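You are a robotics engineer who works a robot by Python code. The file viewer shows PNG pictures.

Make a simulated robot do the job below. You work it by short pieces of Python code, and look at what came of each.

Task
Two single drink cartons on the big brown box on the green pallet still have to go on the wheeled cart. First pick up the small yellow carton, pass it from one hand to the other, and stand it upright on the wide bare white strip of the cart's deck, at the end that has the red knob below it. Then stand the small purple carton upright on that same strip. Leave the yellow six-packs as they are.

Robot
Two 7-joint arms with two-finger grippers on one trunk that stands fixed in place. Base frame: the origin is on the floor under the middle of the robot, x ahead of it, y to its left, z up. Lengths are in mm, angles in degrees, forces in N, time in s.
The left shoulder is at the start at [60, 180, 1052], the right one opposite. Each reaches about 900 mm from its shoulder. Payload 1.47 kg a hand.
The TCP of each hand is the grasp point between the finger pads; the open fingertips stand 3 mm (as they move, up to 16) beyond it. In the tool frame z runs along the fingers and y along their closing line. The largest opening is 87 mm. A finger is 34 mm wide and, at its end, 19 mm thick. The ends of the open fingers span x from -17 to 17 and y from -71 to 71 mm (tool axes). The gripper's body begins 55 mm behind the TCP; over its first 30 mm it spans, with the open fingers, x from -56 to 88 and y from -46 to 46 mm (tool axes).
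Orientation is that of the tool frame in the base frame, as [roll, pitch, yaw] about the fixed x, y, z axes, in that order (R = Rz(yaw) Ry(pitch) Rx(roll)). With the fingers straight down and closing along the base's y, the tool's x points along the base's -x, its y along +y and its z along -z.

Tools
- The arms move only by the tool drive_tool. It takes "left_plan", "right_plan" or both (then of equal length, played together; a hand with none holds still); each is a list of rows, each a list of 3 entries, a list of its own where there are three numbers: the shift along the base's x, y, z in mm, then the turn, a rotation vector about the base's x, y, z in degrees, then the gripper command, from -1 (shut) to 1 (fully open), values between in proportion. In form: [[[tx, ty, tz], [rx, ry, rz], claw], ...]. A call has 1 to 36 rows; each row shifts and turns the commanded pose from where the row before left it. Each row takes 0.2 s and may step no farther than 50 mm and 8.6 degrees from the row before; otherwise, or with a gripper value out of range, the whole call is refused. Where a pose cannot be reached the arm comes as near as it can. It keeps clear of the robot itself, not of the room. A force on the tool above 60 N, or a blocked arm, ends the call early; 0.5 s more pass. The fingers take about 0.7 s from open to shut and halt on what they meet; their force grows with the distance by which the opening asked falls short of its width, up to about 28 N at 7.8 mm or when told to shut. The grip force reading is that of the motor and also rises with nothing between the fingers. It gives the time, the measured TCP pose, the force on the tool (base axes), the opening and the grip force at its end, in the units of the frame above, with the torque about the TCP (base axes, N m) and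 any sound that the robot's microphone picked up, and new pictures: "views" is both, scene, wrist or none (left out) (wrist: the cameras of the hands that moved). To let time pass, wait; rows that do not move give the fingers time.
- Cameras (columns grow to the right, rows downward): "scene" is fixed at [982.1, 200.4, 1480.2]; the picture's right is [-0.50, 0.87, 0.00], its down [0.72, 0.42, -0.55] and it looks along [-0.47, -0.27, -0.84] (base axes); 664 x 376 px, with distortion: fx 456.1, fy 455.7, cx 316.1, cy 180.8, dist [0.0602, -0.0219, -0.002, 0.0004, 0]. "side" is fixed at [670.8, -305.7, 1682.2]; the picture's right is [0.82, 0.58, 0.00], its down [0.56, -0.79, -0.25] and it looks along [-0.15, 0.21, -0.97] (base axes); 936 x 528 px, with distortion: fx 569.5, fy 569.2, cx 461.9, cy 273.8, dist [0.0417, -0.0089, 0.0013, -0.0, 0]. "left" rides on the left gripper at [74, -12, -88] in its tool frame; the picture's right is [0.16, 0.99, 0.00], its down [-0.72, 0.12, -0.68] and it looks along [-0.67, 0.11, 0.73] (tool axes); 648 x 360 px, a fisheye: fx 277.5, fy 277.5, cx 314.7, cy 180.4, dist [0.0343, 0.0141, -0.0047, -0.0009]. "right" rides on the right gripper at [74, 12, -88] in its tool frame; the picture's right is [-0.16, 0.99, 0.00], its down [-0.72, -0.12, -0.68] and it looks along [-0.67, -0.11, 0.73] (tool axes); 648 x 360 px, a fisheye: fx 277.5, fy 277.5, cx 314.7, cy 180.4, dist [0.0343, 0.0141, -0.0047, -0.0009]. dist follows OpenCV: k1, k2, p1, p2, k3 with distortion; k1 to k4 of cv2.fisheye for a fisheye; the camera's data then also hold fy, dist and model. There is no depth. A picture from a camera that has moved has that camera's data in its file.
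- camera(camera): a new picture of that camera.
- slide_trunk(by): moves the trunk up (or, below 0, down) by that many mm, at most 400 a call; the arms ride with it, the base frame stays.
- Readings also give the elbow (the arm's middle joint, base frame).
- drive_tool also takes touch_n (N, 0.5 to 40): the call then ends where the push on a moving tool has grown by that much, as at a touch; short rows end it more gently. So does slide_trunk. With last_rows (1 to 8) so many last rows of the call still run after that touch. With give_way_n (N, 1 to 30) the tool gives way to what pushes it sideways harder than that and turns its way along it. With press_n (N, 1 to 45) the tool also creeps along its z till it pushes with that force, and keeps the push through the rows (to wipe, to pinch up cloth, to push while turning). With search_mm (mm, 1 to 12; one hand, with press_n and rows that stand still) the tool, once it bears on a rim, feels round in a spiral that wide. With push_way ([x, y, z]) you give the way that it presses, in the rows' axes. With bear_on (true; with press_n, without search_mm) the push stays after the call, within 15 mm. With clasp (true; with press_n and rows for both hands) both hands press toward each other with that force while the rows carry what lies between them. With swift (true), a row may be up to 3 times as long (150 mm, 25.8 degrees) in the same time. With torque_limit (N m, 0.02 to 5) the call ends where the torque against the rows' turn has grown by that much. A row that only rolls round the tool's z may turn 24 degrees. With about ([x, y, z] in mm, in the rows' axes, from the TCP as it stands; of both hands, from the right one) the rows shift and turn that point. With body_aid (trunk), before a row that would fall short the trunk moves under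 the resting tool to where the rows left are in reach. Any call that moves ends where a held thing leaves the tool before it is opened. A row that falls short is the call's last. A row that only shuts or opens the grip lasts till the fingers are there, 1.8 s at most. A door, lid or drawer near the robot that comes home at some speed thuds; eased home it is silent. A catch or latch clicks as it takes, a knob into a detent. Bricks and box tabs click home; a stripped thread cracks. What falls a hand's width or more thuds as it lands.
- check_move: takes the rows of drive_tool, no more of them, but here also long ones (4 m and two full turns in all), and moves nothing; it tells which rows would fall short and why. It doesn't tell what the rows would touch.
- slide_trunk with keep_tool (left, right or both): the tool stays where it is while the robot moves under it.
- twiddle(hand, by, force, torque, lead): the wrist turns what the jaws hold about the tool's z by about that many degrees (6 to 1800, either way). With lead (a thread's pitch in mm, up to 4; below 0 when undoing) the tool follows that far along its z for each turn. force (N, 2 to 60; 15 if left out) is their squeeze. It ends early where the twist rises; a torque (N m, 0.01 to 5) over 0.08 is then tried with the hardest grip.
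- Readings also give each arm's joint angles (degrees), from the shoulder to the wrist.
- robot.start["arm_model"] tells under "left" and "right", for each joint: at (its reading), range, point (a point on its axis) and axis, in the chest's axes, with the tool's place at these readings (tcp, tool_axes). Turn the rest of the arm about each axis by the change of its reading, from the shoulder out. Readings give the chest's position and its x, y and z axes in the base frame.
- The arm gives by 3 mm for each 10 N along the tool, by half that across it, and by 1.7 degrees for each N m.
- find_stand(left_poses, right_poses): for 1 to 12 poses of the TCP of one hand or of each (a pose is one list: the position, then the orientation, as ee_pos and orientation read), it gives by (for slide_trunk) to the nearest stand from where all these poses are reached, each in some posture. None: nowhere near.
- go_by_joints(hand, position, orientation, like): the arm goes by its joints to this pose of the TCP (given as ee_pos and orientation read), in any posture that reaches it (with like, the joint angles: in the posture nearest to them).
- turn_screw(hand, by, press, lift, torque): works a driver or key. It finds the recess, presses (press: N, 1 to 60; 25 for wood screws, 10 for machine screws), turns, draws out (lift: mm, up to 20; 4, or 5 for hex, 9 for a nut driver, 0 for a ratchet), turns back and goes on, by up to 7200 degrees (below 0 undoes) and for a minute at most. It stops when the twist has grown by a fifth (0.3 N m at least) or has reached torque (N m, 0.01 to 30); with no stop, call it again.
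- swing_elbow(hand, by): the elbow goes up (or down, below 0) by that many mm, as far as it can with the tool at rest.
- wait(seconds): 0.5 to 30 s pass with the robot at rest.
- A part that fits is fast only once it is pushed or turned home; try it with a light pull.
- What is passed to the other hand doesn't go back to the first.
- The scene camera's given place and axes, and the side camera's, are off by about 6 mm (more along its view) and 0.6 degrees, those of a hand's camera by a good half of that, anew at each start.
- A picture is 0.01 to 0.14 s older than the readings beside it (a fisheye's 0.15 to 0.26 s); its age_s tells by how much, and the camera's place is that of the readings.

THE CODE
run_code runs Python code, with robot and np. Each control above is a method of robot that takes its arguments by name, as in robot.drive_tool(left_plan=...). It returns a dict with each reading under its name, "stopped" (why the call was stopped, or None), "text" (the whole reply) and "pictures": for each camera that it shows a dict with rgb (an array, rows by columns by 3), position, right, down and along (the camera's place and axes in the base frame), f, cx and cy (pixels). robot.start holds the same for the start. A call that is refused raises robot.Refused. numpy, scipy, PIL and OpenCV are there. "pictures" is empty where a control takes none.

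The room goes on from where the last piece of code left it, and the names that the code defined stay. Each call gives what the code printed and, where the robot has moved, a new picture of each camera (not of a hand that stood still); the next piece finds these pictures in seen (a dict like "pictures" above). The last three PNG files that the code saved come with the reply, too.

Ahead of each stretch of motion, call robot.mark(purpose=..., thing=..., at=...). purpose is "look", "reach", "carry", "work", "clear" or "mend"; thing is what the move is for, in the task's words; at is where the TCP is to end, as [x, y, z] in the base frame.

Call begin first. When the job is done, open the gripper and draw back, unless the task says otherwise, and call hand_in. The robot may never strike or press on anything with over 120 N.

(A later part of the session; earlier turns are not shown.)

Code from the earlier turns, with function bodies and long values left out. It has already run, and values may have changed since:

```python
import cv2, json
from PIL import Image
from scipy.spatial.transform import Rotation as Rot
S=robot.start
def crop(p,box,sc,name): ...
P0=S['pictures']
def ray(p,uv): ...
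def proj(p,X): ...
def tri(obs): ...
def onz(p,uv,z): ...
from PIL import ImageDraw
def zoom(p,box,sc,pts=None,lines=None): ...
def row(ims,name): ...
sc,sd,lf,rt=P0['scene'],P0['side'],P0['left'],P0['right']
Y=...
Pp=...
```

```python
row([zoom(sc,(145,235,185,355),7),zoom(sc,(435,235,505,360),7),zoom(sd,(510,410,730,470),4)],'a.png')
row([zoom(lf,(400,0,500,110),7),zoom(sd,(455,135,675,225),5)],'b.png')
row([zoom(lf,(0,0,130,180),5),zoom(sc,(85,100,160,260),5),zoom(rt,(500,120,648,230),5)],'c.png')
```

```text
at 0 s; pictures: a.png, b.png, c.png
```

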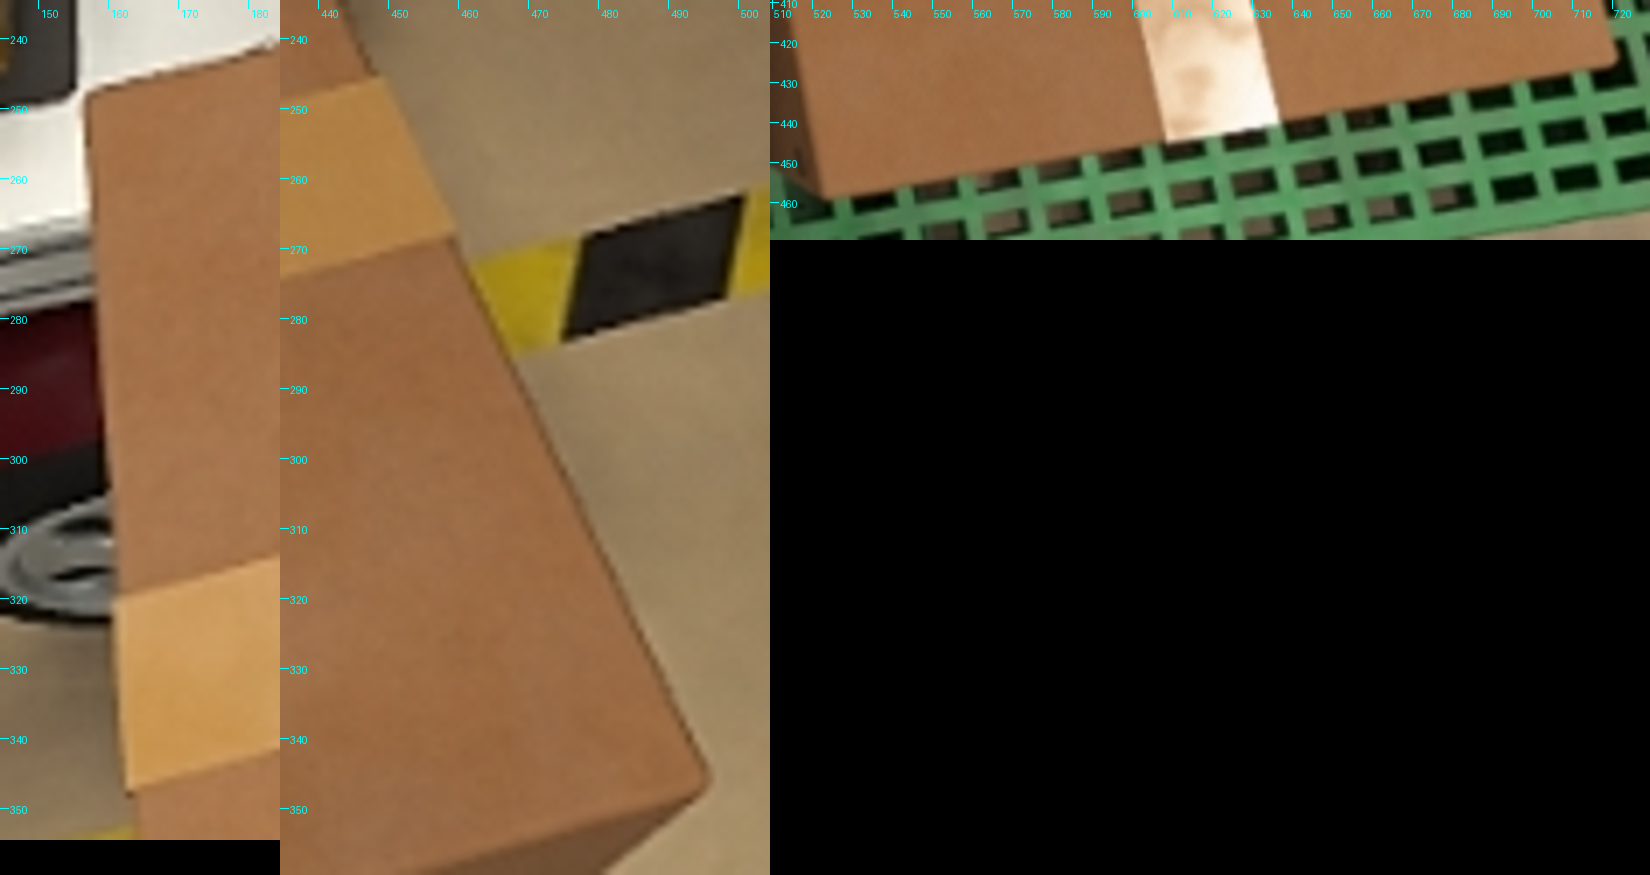

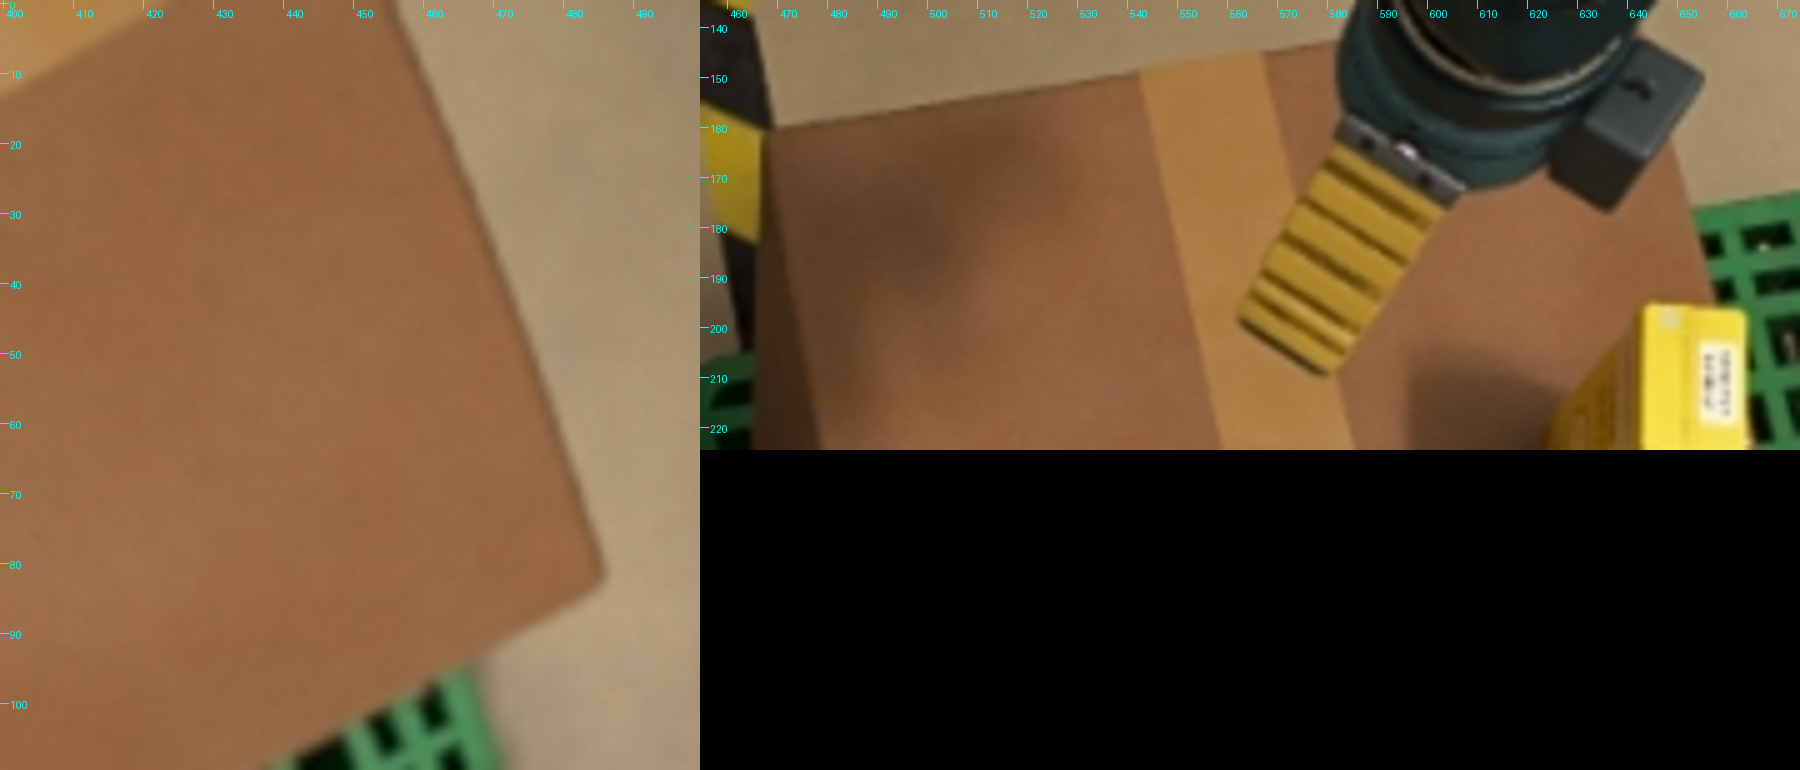

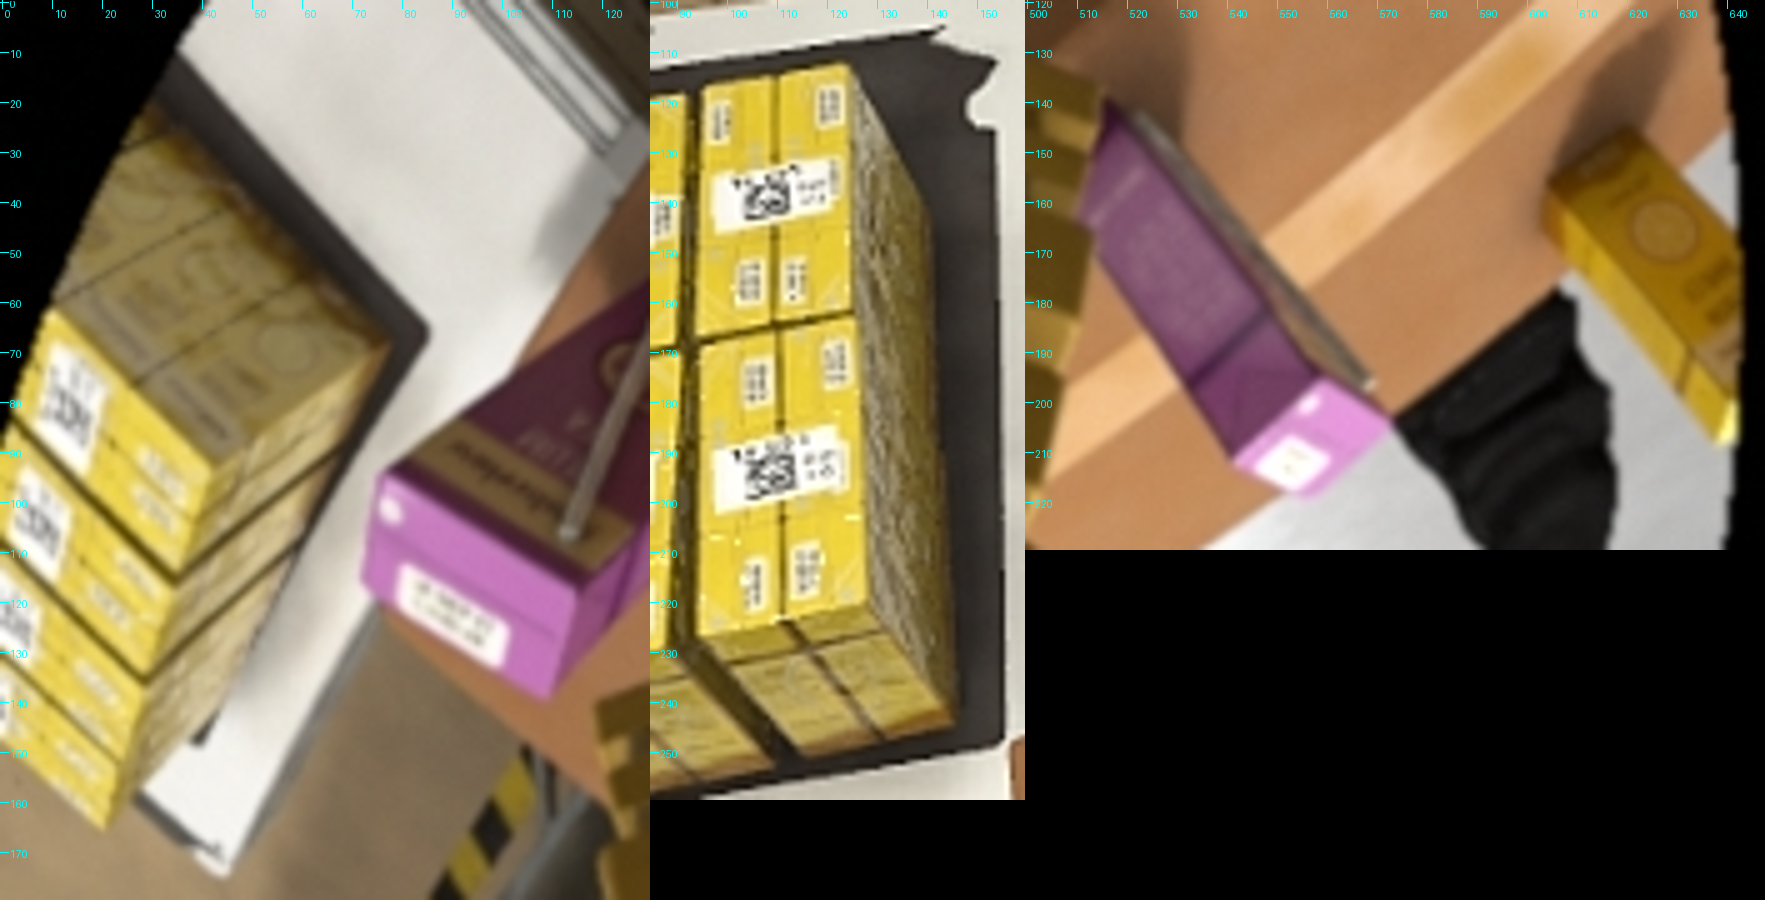

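```python
from scipy.optimize import least_squares
for k in P0: P0[k]['name']=k
OBS={}
for k,v in Y.items(): OBS['Y'+k]=list(v)
for k,v in Pp.items(): OBS['P'+k]=list(v)
OBS['Pdot'].append((rt,(556.2,200.1)))
OBS['PA'].append((rt,(558.5,195)));OBS['PB'].append((rt,(541,211.7)));OBS['PC'].append((rt,(556,219.8)));OBS['PD'].append((rt,(573.5,203.7)))
OBS['YD0'].append((rt,(604,155)))
OBS['YA0']=[(lf,(359,99.5)),(rt,(620,144))]
OBS.update({'s1':[(sc,(192.5,90.1)),(sd,(207.2,455.4))],
's3':[(sc,(203.1,190.5)),(sd,(393.6,429.6)),(rt,(335,51.6))],
's4':[(sd,(480.8,419.4)),(rt,(401.7,108.6))],
'ring':[(sc,(190.6,163.2)),(sd,(347,449.6))],
'tip':[(sc,(154,111.7)),(sd,(240.8,513.3)),(rt,(157.3,12.3))],
'notch':[(sc,(153.5,125.3)),(sd,(268.2,511)),(rt,(180.3,27.3))],
'matc':[(sc,(155.3,248.5)),(sd,(470,486.8)),(rt,(346.3,137.7)),(lf,(85.5,66.3))],
'packtop':[(sc,(128,219.7)),(sd,(465,507)),(rt,(340,181)),(lf,(43,93.5))],
'packtop2':[(sc,(124.5,112)),(rt,(168.3,87))],
'boxc':[(sc,(156.5,247.5)),(sd,(522.5,459.5))],
't1':[(sc,(160.5,320)),(sd,(609,445.3))],'t2':[(sc,(162.5,347.5)),(sd,(637,440.5))],
't3':[(sc,(449.3,245)),(sd,(542.3,148.5))],'t4':[(sc,(460,267.5)),(sd,(566.7,144.5))],
'boxc2':[(sc,(496.5,346.5)),(lf,(486.5,82.5))]})
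def corr(p,c):
    q=dict(p); A=np.array([p['right'],p['down'],p['along']]).T
    q['position']=p['position']+A@c[:3]
    B=A@Rot.from_rotvec(np.radians(c[3:])).as_matrix()
    q['right'],q['down'],q['along']=B.T
    return q
cams=['scene','side','left','right']
def BA(OBS,extra=None):
    keys=list(OBS)
    x0=np.r_[np.zeros(24),np.concatenate([tri(OBS[k])[0] for k in keys])]
    def res(x):
        C={c:x[6*i:6*i+6] for i,c in enumerate(cams)}
        X={k:x[24+3*i:27+3*i] for i,k in enumerate(keys)}
        r=[]
        for c in cams:
            s=1 if c in('scene','side') else .55
            r+=list(C[c]/(s*np.array([4,4,7,.4,.4,.4])))
        for k in keys:
            for p,uv in OBS[k]:
                r+=list((proj(corr(p,C[p['name']]),X[k])[0]-uv)/0.6)
        for g in (['s1','s3','s4','ring'],['tip','notch','matc'],['boxc','t1','t2','t3','t4','boxc2','YD0','YC0','PA0','PD0'],['YA','YB','YC','YD','Ydot'],['PA','PB','PC','PD','Pdot'],['packtop','packtop2']):
            z=np.array([X[k][2] for k in g]); r+=list((z-z.mean())/1.0)
        if extra: r+=extra(C,X)
        return np.array(r)
    s=least_squares(res,x0,loss='soft_l1')
    x=s.x
    cov=np.linalg.inv(s.jac.T@s.jac); sg=np.sqrt(np.diag(cov))
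    print('cost',s.cost,len(s.fun))
    return {c:x[6*i:6*i+6] for i,c in enumerate(cams)},{k:x[24+3*i:27+3*i] for i,k in enumerate(keys)},{k:sg[24+3*i:27+3*i] for i,k in enumerate(keys)}
C,X,SG=BA(OBS)
for c in C: print(c,C[c].round(2))
for k in X: print(k,X[k].round(1),SG[k].round(1))
for n in 'YP':
    a,b,c,d=[X[n+k] for k in 'ABCD']
    L=(d-a+c-b)/2;W=(b-a+c-d)/2
    print(n,((a+b+c+d)/4).round(1),np.linalg.norm(L),np.linalg.norm(W),np.degrees(np.arctan2(L[1],L[0])),np.degrees(np.arctan2(W[1],W[0])))
```

```text
cost 15.938644417864026 219
scene [ 1.44 -7.44 -2.51  0.19 -0.67 -0.  ]
side [-0.98  1.94 -0.67 -0.28 -0.01 -0.56]
left [ 0.45 -0.44  0.9   0.05  0.01  0.1 ]
right [ 0.36  0.57  3.14  0.07 -0.2   0.13]
YA [706.9 185.  757.5] [2.8 2.4 3.2]
YB [736.9 203.  756.9] [2.9 2.5 3.2]
YC [765.4 155.4 757.2] [3.  2.4 3.2]
YD [734.9 138.  757.6] [2.9 2.3 3.2]
Ydot [717.3 184.5 757.7] [2.9 2.4 3.2]
YD0 [734.2 139.8 628.5] [3.1 2.5 3.8]
YC0 [764.4 157.3 628.5] [3.2 2.6 3.8]
PA [ 668.1 -134.9  755.7] [2.6 1.8 3. ]
PB [ 697.4 -152.6  756. ] [2.7 1.9 3. ]
PC [ 725.6 -106.4  755.9] [2.7 1.9 3.1]
PD [696.1 -88.1 755.3] [2.7 1.9 3.1]
Pdot [ 677.3 -134.5  756.1] [2.6 1.8 3. ]
PA0 [ 668.7 -133.2  628.4] [2.8 2.1 3.7]
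PD0 [695.6 -89.5 628.2] [2.8 2.1 3.7]
YA0 [709.  185.7 627. ] [3.2 2.8 4.6]
s1 [ 288.4 -664.   445.3] [3.7 4.1 5. ]
s3 [ 568.2 -403.9  445.3] [3.  2.7 4.9]
s4 [ 704.2 -280.9  445.3] [3.3 2.5 4.9]
ring [ 513.9 -490.8  445.3] [3.2 3.2 4.9]
tip [ 417.5 -707.   444.6] [3.4 4.4 5.1]
notch [ 459.4 -672.4  444.7] [3.3 4.2 5.1]
matc [ 762.3 -402.1  444.6] [3.4 2.9 4.9]
packtop [ 765.5 -425.5  574.7] [3.2 2.8 4. ]
packtop2 [ 528.  -660.7  574.9] [3.2 4.  4.2]
boxc [ 797.5 -296.5  627.8] [3.2 2.6 3.8]
t1 [ 907.2 -188.2  628.3] [3.5 2.3 3.8]
t2 [ 942.9 -152.1  628.2] [3.7 2.3 3.8]
t3 [493.5 221.6 628.3] [2.9 2.9 3.8]
t4 [528.9 257.6 628.3] [3.  3.  3.8]
boxc2 [638.2 365.9 627.8] [3.  3.5 3.8]
Y [736.  170.4 757.3] 55.08310284258951 35.01758479760868 -59.18728683737287 30.347678535819224
P [ 696.8 -120.5  755.7] 54.30824882527611 34.523441111421725 58.862865293280585 -31.528678302134058
at 0 s; pictures: none, as the robot has not moved
```

```python
def Rm(o): return Rot.from_euler('xyz',o,degrees=True).as_matrix()
def totool(st,h,Xw): return (np.array(Xw)-st[h+'_ee_pos'])@Rm(st[h+'_orientation'])
def toolray(st,h,p,uv):
    o,d=ray(p,uv); R=Rm(st[h+'_orientation']); return (o-st[h+'_ee_pos'])@R, d@R
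Q={k:corr(P0[k],C[k]) for k in P0}
zoom(rt,(110,100,530,360),4).save('a.png')
row([zoom(sc,(330,130,450,240),7),zoom(sc,(120,0,215,72),8)],'b.png')
row([zoom(sd,(535,55,685,215),6),zoom(sd,(200,345,350,475),6)],'c.png')
```

```text
at 0 s; pictures: a.png, b.png, c.png
```

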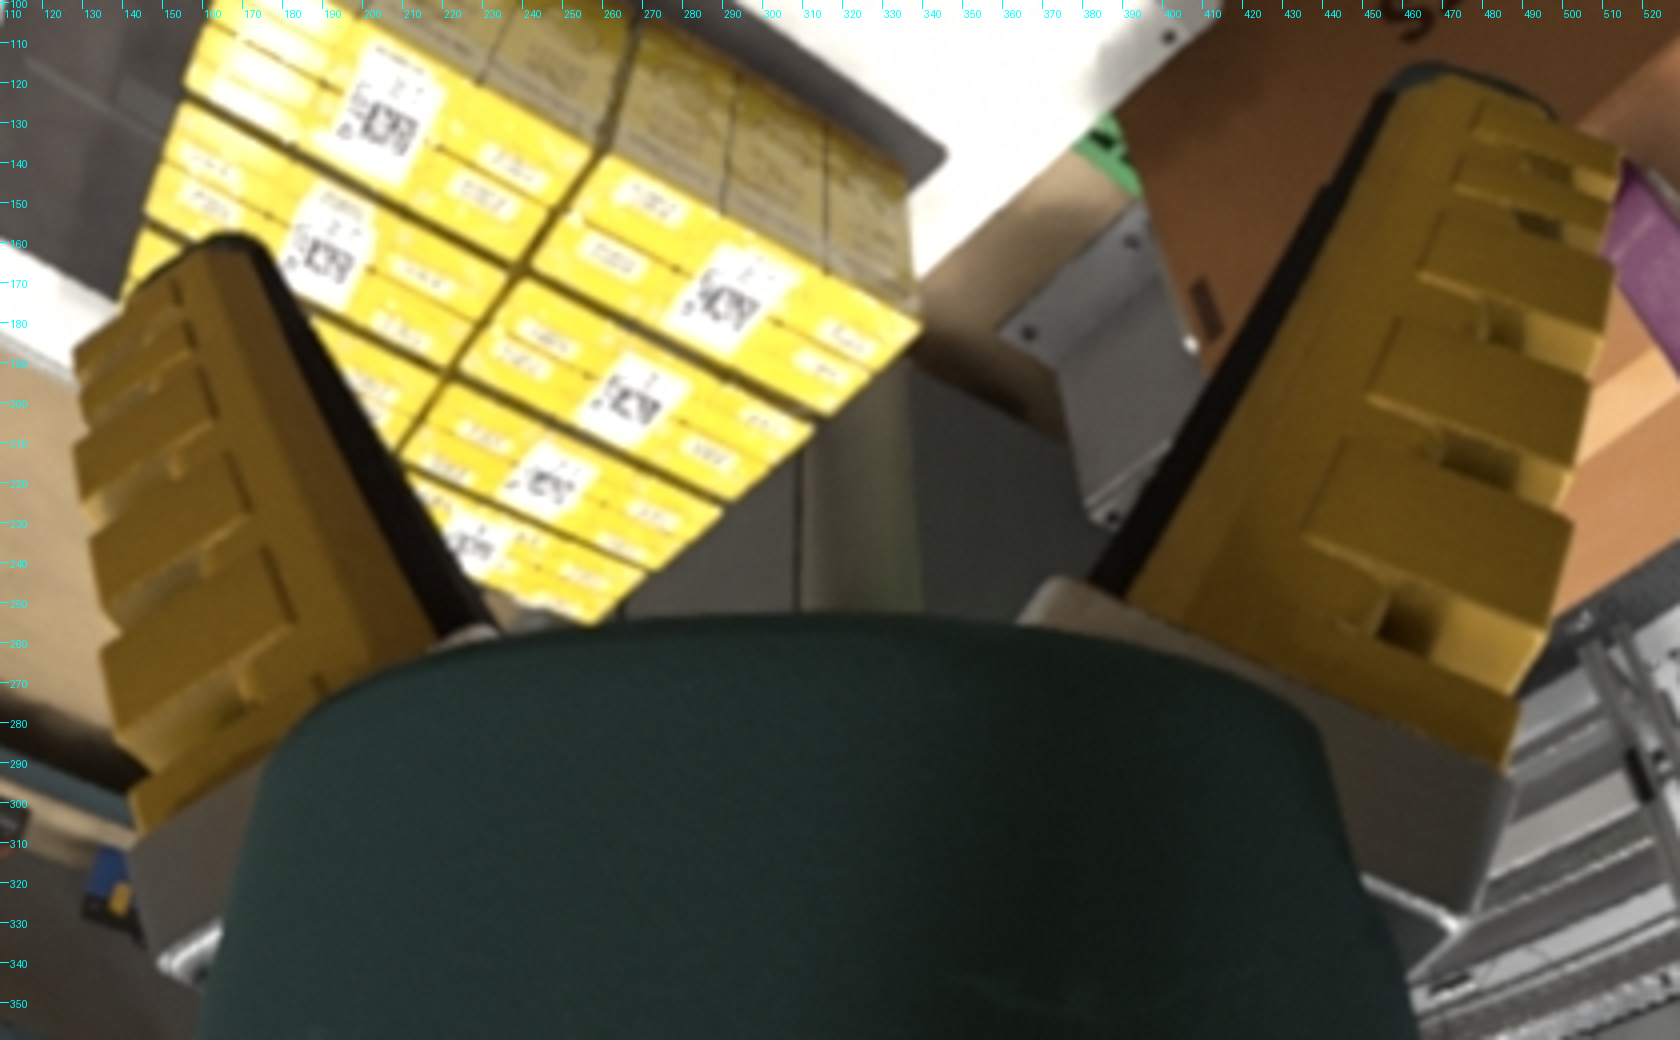

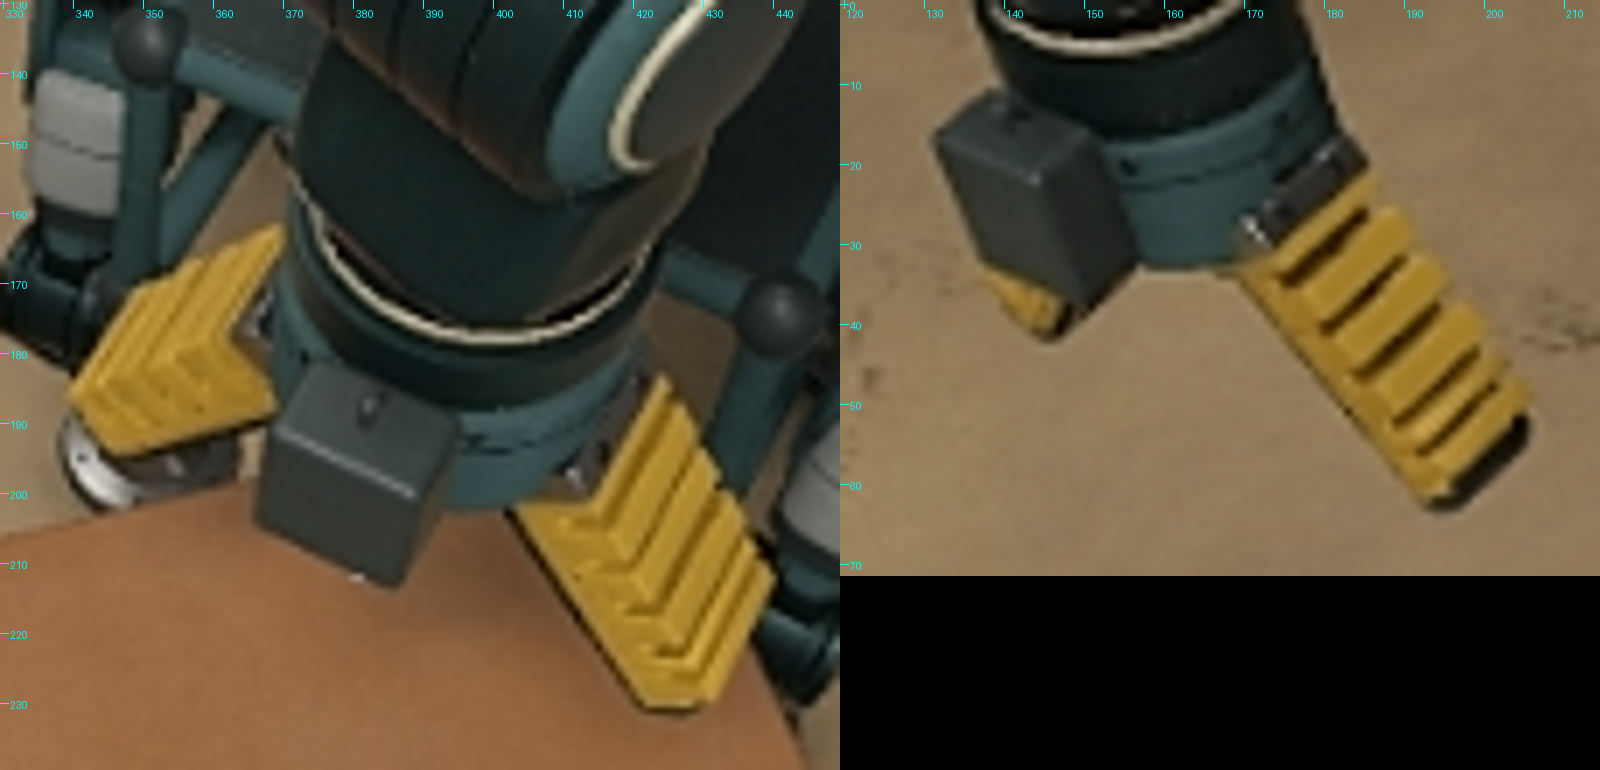

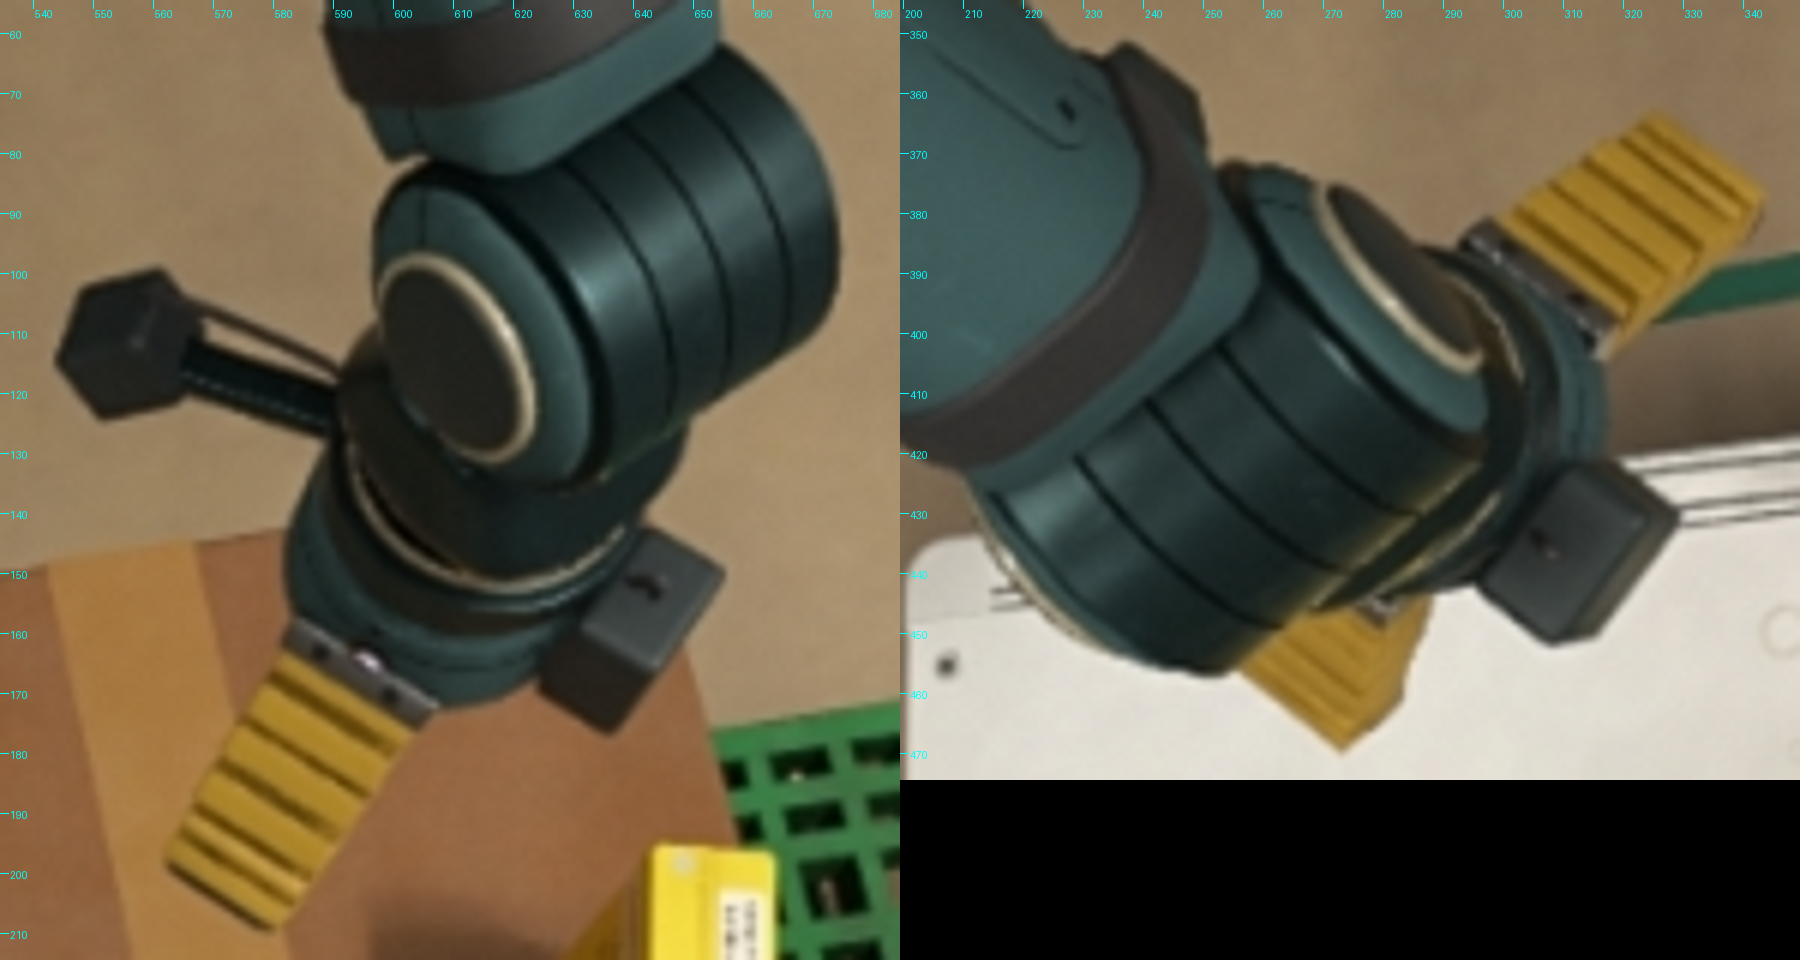

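```python
for uv in [(381,243),(440,146),(455,122),(466,115),(233,256),(181,170),(170,158),(514,137),(487,290),(128,187),(143,300)]:
    o,d=toolray(S,'right',rt,uv)
    print(uv,[(o+d*(x-o[0])/d[0]).round(1) for x in (15,17)])
for nm,ob in {'boxtop1':[(Q['scene'],(368.5,190.5)),(Q['side'],(643.5,166))],'boxtop2':[(Q['scene'],(389.5,200.5)),(Q['side'],(655.5,149.5))],'boxbot1':[(Q['scene'],(365.5,204)),(Q['side'],(636.5,177))],
  'fingerout':[(Q['scene'],(339.5,186)),(Q['side'],(585,203))]}.items():
    x,e=tri(ob);print(nm,totool(S,'left',x).round(1),e)
m0=X['notch'];ms=(X['matc']-X['notch']);ms[2]=0;ms/=np.linalg.norm(ms);mn=np.array([-ms[1],ms[0],0])
def sn(p): return np.array([(p-m0)@ms,(p-m0)@mn,p[2]]).round(1)
print(np.degrees(np.arctan2(ms[1],ms[0])))
for k in ['s1','s3','s4','ring','tip','matc','packtop','packtop2','boxc','t3']: print(k,sn(X[k]))
print('s2',sn(onz(Q['scene'],(197.3,135),445)))
for uv in [(400,424.5),(400,412),(200,470),(492,470)]: print(uv,sn(onz(Q['side'],uv,445)))
for z in (400,350,300,250): print('knob',sn(onz(Q['scene'],(218,139),z)))
print('boxcorner',onz(Q['side'],(467,160),628),onz(Q['side'],(722,426),628))
```

```text
(381, 243) [array([ 15. ,  18.4, -50.4]), array([ 17. ,  18.2, -51.7])]
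(440, 146) [array([ 15. ,  45.9, -14.7]), array([ 17. ,  44.7, -17.3])]
(455, 122) [array([15. , 57.6, -0.7]), array([17. , 56. , -3.7])]
(466, 115) [array([15. , 64.6,  3.7]), array([17. , 62.8,  0.6])]
(233, 256) [array([ 15. , -20.6, -50.5]), array([ 17. , -19.5, -51.8])]
(181, 170) [array([ 15. , -53.3,  -8.8]), array([ 17. , -51.2, -11.5])]
(170, 158) [array([ 15. , -63.7,   1.4]), array([ 17. , -61.2,  -1.6])]
(514, 137) [array([ 15. ,  77.6, -13.9]), array([ 17. ,  75.4, -16.4])]
(487, 290) [array([ 15. ,  40.8, -67.4]), array([ 17. ,  39.8, -68.2])]
(128, 187) [array([ 15. , -80. , -14.6]), array([ 17. , -76.9, -17.1])]
(143, 300) [array([ 15. , -46.4, -64.6]), array([ 17. , -44.4, -65.4])]
boxtop1 [ -53.2  -12.6 -103.6] [0.1, 0.1]
boxtop2 [ -53.5   17.  -103.6] [0.3, 0.3]
boxbot1 [-54.3 -13.  -70.9] [0.1, 0.1]
fingerout [-18.3 -67.8 -27. ] [3.0, 3.0]
41.75708257175258
s1 [-121.9  120.2  445.3]
s3 [260.  127.9 445.3]
s4 [443.3 129.1 445.3]
ring [161.6  99.2 445.3]
tip [-54.2   2.1 444.6]
matc [406.    0.  444.6]
packtop [392.8 -19.6 574.7]
packtop2 [ 59.  -36.9 574.9]
boxc [502.6  55.2 627.8]
t3 [620.9 644.3 628.3]
s2 [ 62.9 123.6 445. ]
(400, 424.5) [274. 137. 445.]
(400, 412) [276.  162.2 445. ]
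(200, 470) [-136.    93.6  445. ]
(492, 470) [454.7  27.6 445. ]
knob [ 52.1 176.1 400. ]
knob [ 10.  170.1 350. ]
knob [-32.1 164.2 300. ]
knob [-74.2 158.2 250. ]
boxcorner [385.04873211 112.01310392 628.        ] [1051.26479086  -43.03912299  628.        ]
at 0 s; pictures: none, as the robot has not moved
```

```python
from scipy.interpolate import CubicSpline
from scipy.spatial.transform import Slerp
def Rside(psi,tilt=0):
    a=np.radians(psi);t=np.radians(tilt)
    z=np.array([np.cos(a)*np.cos(t),np.sin(a)*np.cos(t),-np.sin(t)]);x=np.array([np.cos(a)*np.sin(t),np.sin(a)*np.sin(t),np.cos(t)])
    return np.c_[x,np.cross(z,x),z]
def Rdown(psi):
    a=np.radians(psi);x=np.array([np.cos(a),np.sin(a),0]);z=np.array([0,0,-1.]);return np.c_[x,np.cross(z,x),z]
def eul(R): return Rot.from_matrix(R).as_euler('xyz',degrees=True).round(2).tolist()
def bez(P,t):
    P=[np.array(p,float) for p in P]
    while len(P)>1: P=[a*(1-t)+b*t for a,b in zip(P,P[1:])]
    return P[0]
def ease(t,a=.25):
    t=np.clip(t,0,1);v=1/(1-a)
    return np.where(t<a,v*t*t/(2*a),np.where(t>1-a,1-v*(1-t)**2/(2*a),v*(t-a/2)))
def path(ctrl,R0,R1,n,rot=(0,1)):
    ts=np.linspace(0,1,300);pp=np.array([bez(ctrl,t) for t in ts]);L=np.r_[0,np.cumsum(np.linalg.norm(np.diff(pp,axis=0),axis=1))]
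    u=np.linspace(0,1,n+1);s=ease(u)*L[-1]
    Ps=np.c_[[np.interp(s,L,pp[:,i]) for i in range(3)]].T
    Rs=Slerp([0,1],Rot.from_matrix([R0,R1]))(np.clip(ease((u-rot[0])/(rot[1]-rot[0]),.15),0,1)).as_matrix()
    return Ps,Rs
def rows(Ps,Rs,g):
    n=len(Ps)-1;g=np.broadcast_to(g,n)
    r=[[(Ps[i+1]-Ps[i]).round(3).tolist(),np.degrees(Rot.from_matrix(Rs[i+1]@Rs[i].T).as_rotvec()).round(3).tolist(),float(g[i])] for i in range(n)]
    return r
def mx(r): return max(np.linalg.norm(a[0]) for a in r).round(1),max(np.linalg.norm(a[1]) for a in r).round(2)
def pose(st,h): return np.array(st[h+'_ee_pos'],float),Rm(st[h+'_orientation'])
AM=S['arm_model']
def FK(h,q,chest=np.array(S['chest position'])):
    m=AM[h];R=np.eye(3);t=np.zeros(3);pts=[]
    for i in range(7):
        p=np.array(m['point'][i]);pts.append(R@p+t+chest)
        Ri=Rot.from_rotvec(np.array(m['axis'][i])*np.radians(q[i]-m['at'][i])).as_matrix()
        t=t+R@(p-Ri@p);R=R@Ri
    return R@np.array(m['tcp'])+t+chest,R@np.array(m['tool_axes']).T,np.array(pts)
def IK(h,p,R,q0):
    rg=np.array(AM[h]['range']);q0=np.array(q0,float)
    def f(q):
        a,b,_=FK(h,q);return np.r_[a-p,3*np.degrees(Rot.from_matrix(b@R.T).as_rotvec()),.05*(q-q0)]
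    s=least_squares(f,np.clip(q0,rg[:,0]+.1,rg[:,1]-.1),bounds=(rg[:,0],rg[:,1]));return s.x,np.linalg.norm(s.fun[:6])
def sim(h,Ps,Rs,q,ev=3):
    for i,(p,R) in enumerate(zip(Ps,Rs)):
        q,e=IK(h,p,R,q)
        if i%ev==0 or i==len(Ps)-1:
            pts=FK(h,q)[2];print(i,p.round(0),q.round(0),round(e,1),'elb',pts[3].round(0),'wr',pts[5].round(0))
    return q
Yc=np.array([736,170.4,0.]);psiY=-59.4;RY=Rside(psiY)
gY=Yc-RY[:,2]*10.5+[0,0,628+72]
preY=gY-RY[:,2]*70+[0,0,8]
p0,R0=pose(S,'left')
Ps,Rs=path([p0,p0+[10,110,0],preY-RY[:,2]*45+[0,0,60],preY],R0,RY,22,(0,.92))
r1=rows(Ps,Rs,1);print(mx(r1))
q=sim('left',Ps,Rs,S['left_joint angles'])
Pb,Rb=path([preY,gY],RY,RY,5);q=sim('left',Pb,Rb,q,5)
H=np.array([540,-60,830.]);RH=Rside(-90)
Pc,Rc=path([gY,gY+[0,0,130],H+[60,120,0],H],RY,RH,9,(.2,1));q=sim('left',Pc,Rc,q)
print(robot.check_move(left_plan=r1+rows(Pb,Rb,1)+rows(Pc,Rc,1))['text'])
```

```text
(np.float64(16.6), np.float64(8.08))
0 [624. 108. 887.] [-13.  50.  -8.  85. -18.  50.  20.] 0.0 elb [ 355.  193. 1267.] wr [ 624.  108. 1079.]
3 [625. 121. 886.] [ -6.  50.  -4.  81. -10.  54.  19.] 0.0 elb [ 361.  222. 1255.] wr [ 638.  149. 1076.]
6 [631. 160. 877.] [ 7. 52.  2. 75.  4. 61. 18.] 0.0 elb [ 368.  280. 1220.] wr [ 657.  244. 1048.]
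9 [642. 202. 852.] [19. 59.  6. 67. 17. 68. 20.] 0.0 elb [ 373.  330. 1164.] wr [663. 335. 989.]
12 [656. 232. 816.] [28. 68. 11. 58. 29. 74. 25.] 0.0 elb [ 372.  366. 1094.] wr [652. 401. 909.]
15 [672. 249. 772.] [35. 78. 15. 51. 41. 75. 33.] 0.0 elb [ 362.  383. 1020.] wr [630. 431. 819.]
18 [687. 249. 729.] [40. 87. 20. 47. 52. 71. 39.] 0.0 elb [349. 384. 959.] wr [602. 421. 738.]
21 [695. 240. 709.] [40. 91. 22. 45. 55. 69. 40.] 0.0 elb [347. 374. 935.] wr [597. 406. 709.]
22 [695. 240. 708.] [40. 92. 22. 44. 55. 69. 40.] 0.0 elb [347. 373. 933.] wr [597. 405. 708.]
0 [695. 240. 708.] [40. 92. 22. 44. 55. 69. 40.] 0.0 elb [347. 373. 933.] wr [597. 405. 708.]
5 [731. 179. 700.] [33. 99. 23. 33. 56. 67. 44.] 0.0 elb [367. 316. 907.] wr [633. 345. 700.]
0 [731. 179. 700.] [33. 99. 23. 33. 56. 67. 44.] 0.0 elb [367. 316. 907.] wr [633. 345. 700.]
3 [698. 148. 788.] [37. 80. 27. 67. 59. 57. 35.] 0.0 elb [ 362.  381. 1010.] wr [610. 319. 788.]
6 [595.  28. 828.] [34. 73. 30. 91. 58. 50. 26.] 0.0 elb [ 366.  379. 1057.] wr [554. 216. 828.]
9 [540. -60. 830.] [26. 76. 30. 94. 55. 49. 27.] 0.0 elb [ 391.  335. 1057.] wr [540. 132. 830.]
every row is in reach
at 0 s; pictures: scene, side
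```

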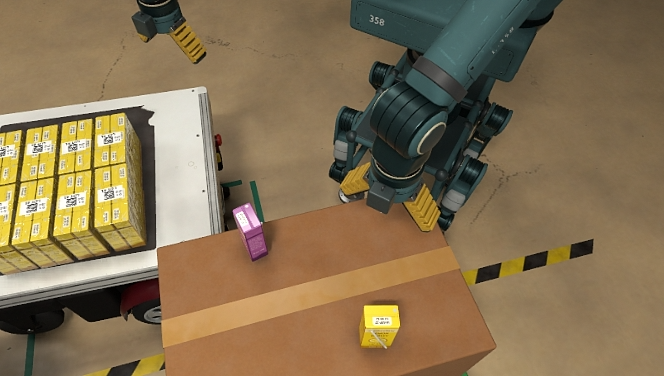

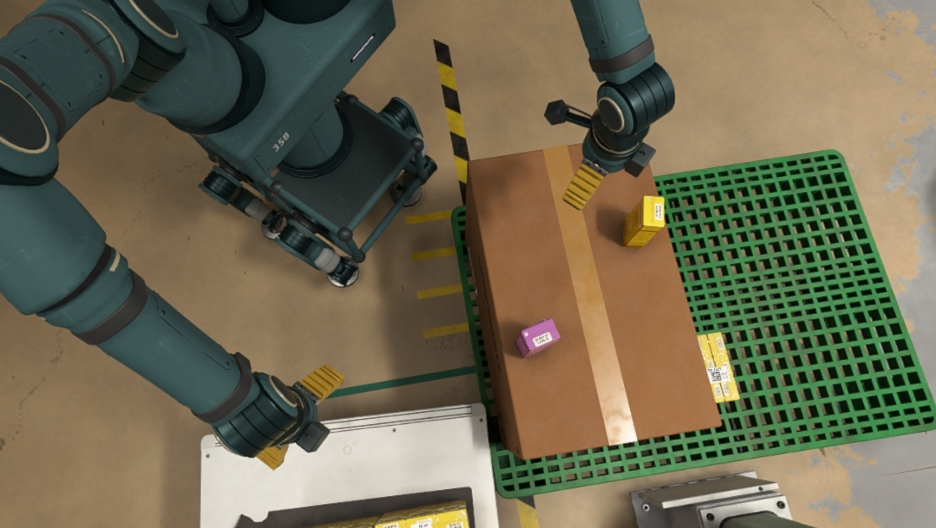

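```python
robot.mark(purpose='reach',thing='small yellow carton',at=gY.round(1).tolist())
st=robot.drive_tool(left_plan=r1)
print(st['text'])
```

```text
t: 4.9
left_ee_pos: [695.7, 239.5, 708.0]
left_orientation: [4.7, -89.8, 115.9]
left_contact_force: [0.8, 0.2, 0.0]
left_moment: [0.0, -0.01, -0.02]
left_finger_gap: 86.8
left_finger_force: 0.1
left_joint angles: [39.6, 91.9, 21.6, 43.9, 55.6, 69.5, 40.3]
left_elbow: [350.3, 370.9, 934.0]
right_ee_pos: [487.9, -427.2, 859.3]
right_orientation: [-179.9, -0.1, -179.9]
right_contact_force: [0.2, -0.2, 0.3]
right_moment: [0.03, 0.0, 0.01]
right_finger_gap: 86.8
right_finger_force: 0.2
right_joint angles: [21.2, 31.4, -9.6, 103.1, -20.6, 37.7, -13.5]
right_elbow: [265.3, -360.7, 1295.4]
left joints allow a turn about the tool's z of: [230.0, -130.0]
trunk travel left (down, up): [-52.0, 178.0]
chest position: [29.7, -0.3, 1051.3]
chest axes: [[1.0, 0.0, 0.0], [0.0, 1.0, 0.0], [0.0, 0.0, 1.0]]
at 5 s; pictures: scene, left, side
```

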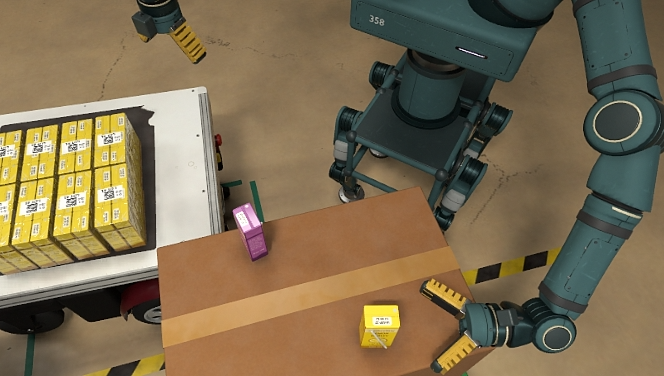

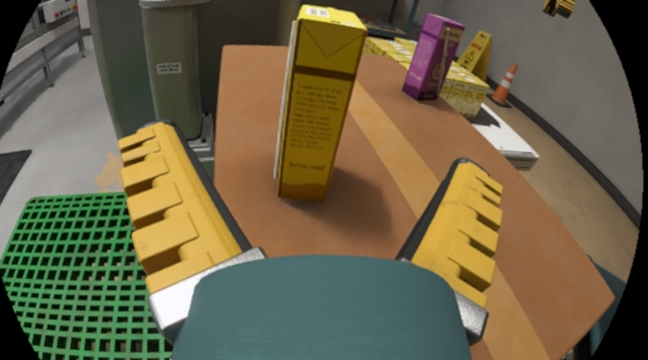

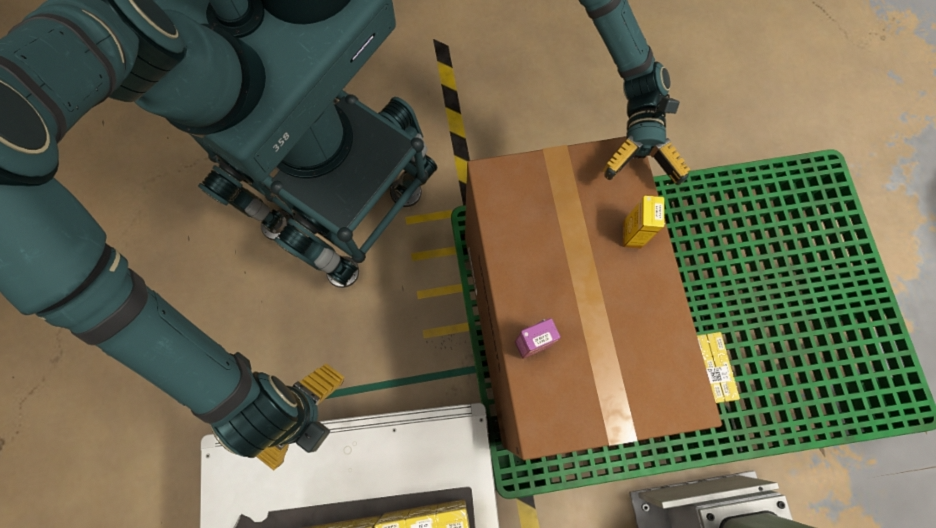

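```python
P1={k:dict(v,name=k) for k,v in seen.items()}; S1=st
def carton(c,R,dim=(55,35,129)):
    V=np.array([[a*dim[0]/2,b*dim[1]/2,z*dim[2]] for z in(0,1) for a,b in((-1,-1),(1,-1),(1,1),(-1,1))])@R.T+c
    E=[(0,1),(1,2),(2,3),(3,0),(4,5),(5,6),(6,7),(7,4),(0,4),(1,5),(2,6),(3,7)]
    return [np.linspace(V[a],V[b],8) for a,b in E]
Rz=lambda a:Rot.from_euler('z',a,degrees=True).as_matrix()
l1=P1['left'];q1=corr(l1,C['left'])
Ls=[proj(q1,e) for e in carton([736,170.4,628],Rz(-59.4))+carton([696.8,-120.5,628],Rz(58.7))]
row([zoom(l1,(265,0,380,210),5),zoom(l1,(265,0,380,210),5,lines=Ls),zoom(l1,(395,5,475,110),8)],'a.png')
row([zoom(P1['scene'],(410,270,510,376),8),zoom(P1['side'],(595,120,700,195),8)],'b.png')
row([zoom(l1,(210,30,260,70),8),zoom(l1,(580,270,630,320),8),zoom(P1['scene'],(400,170,450,220),8)],'c.png')
```

```text
at 5 s; pictures: a.png, b.png, c.png
```

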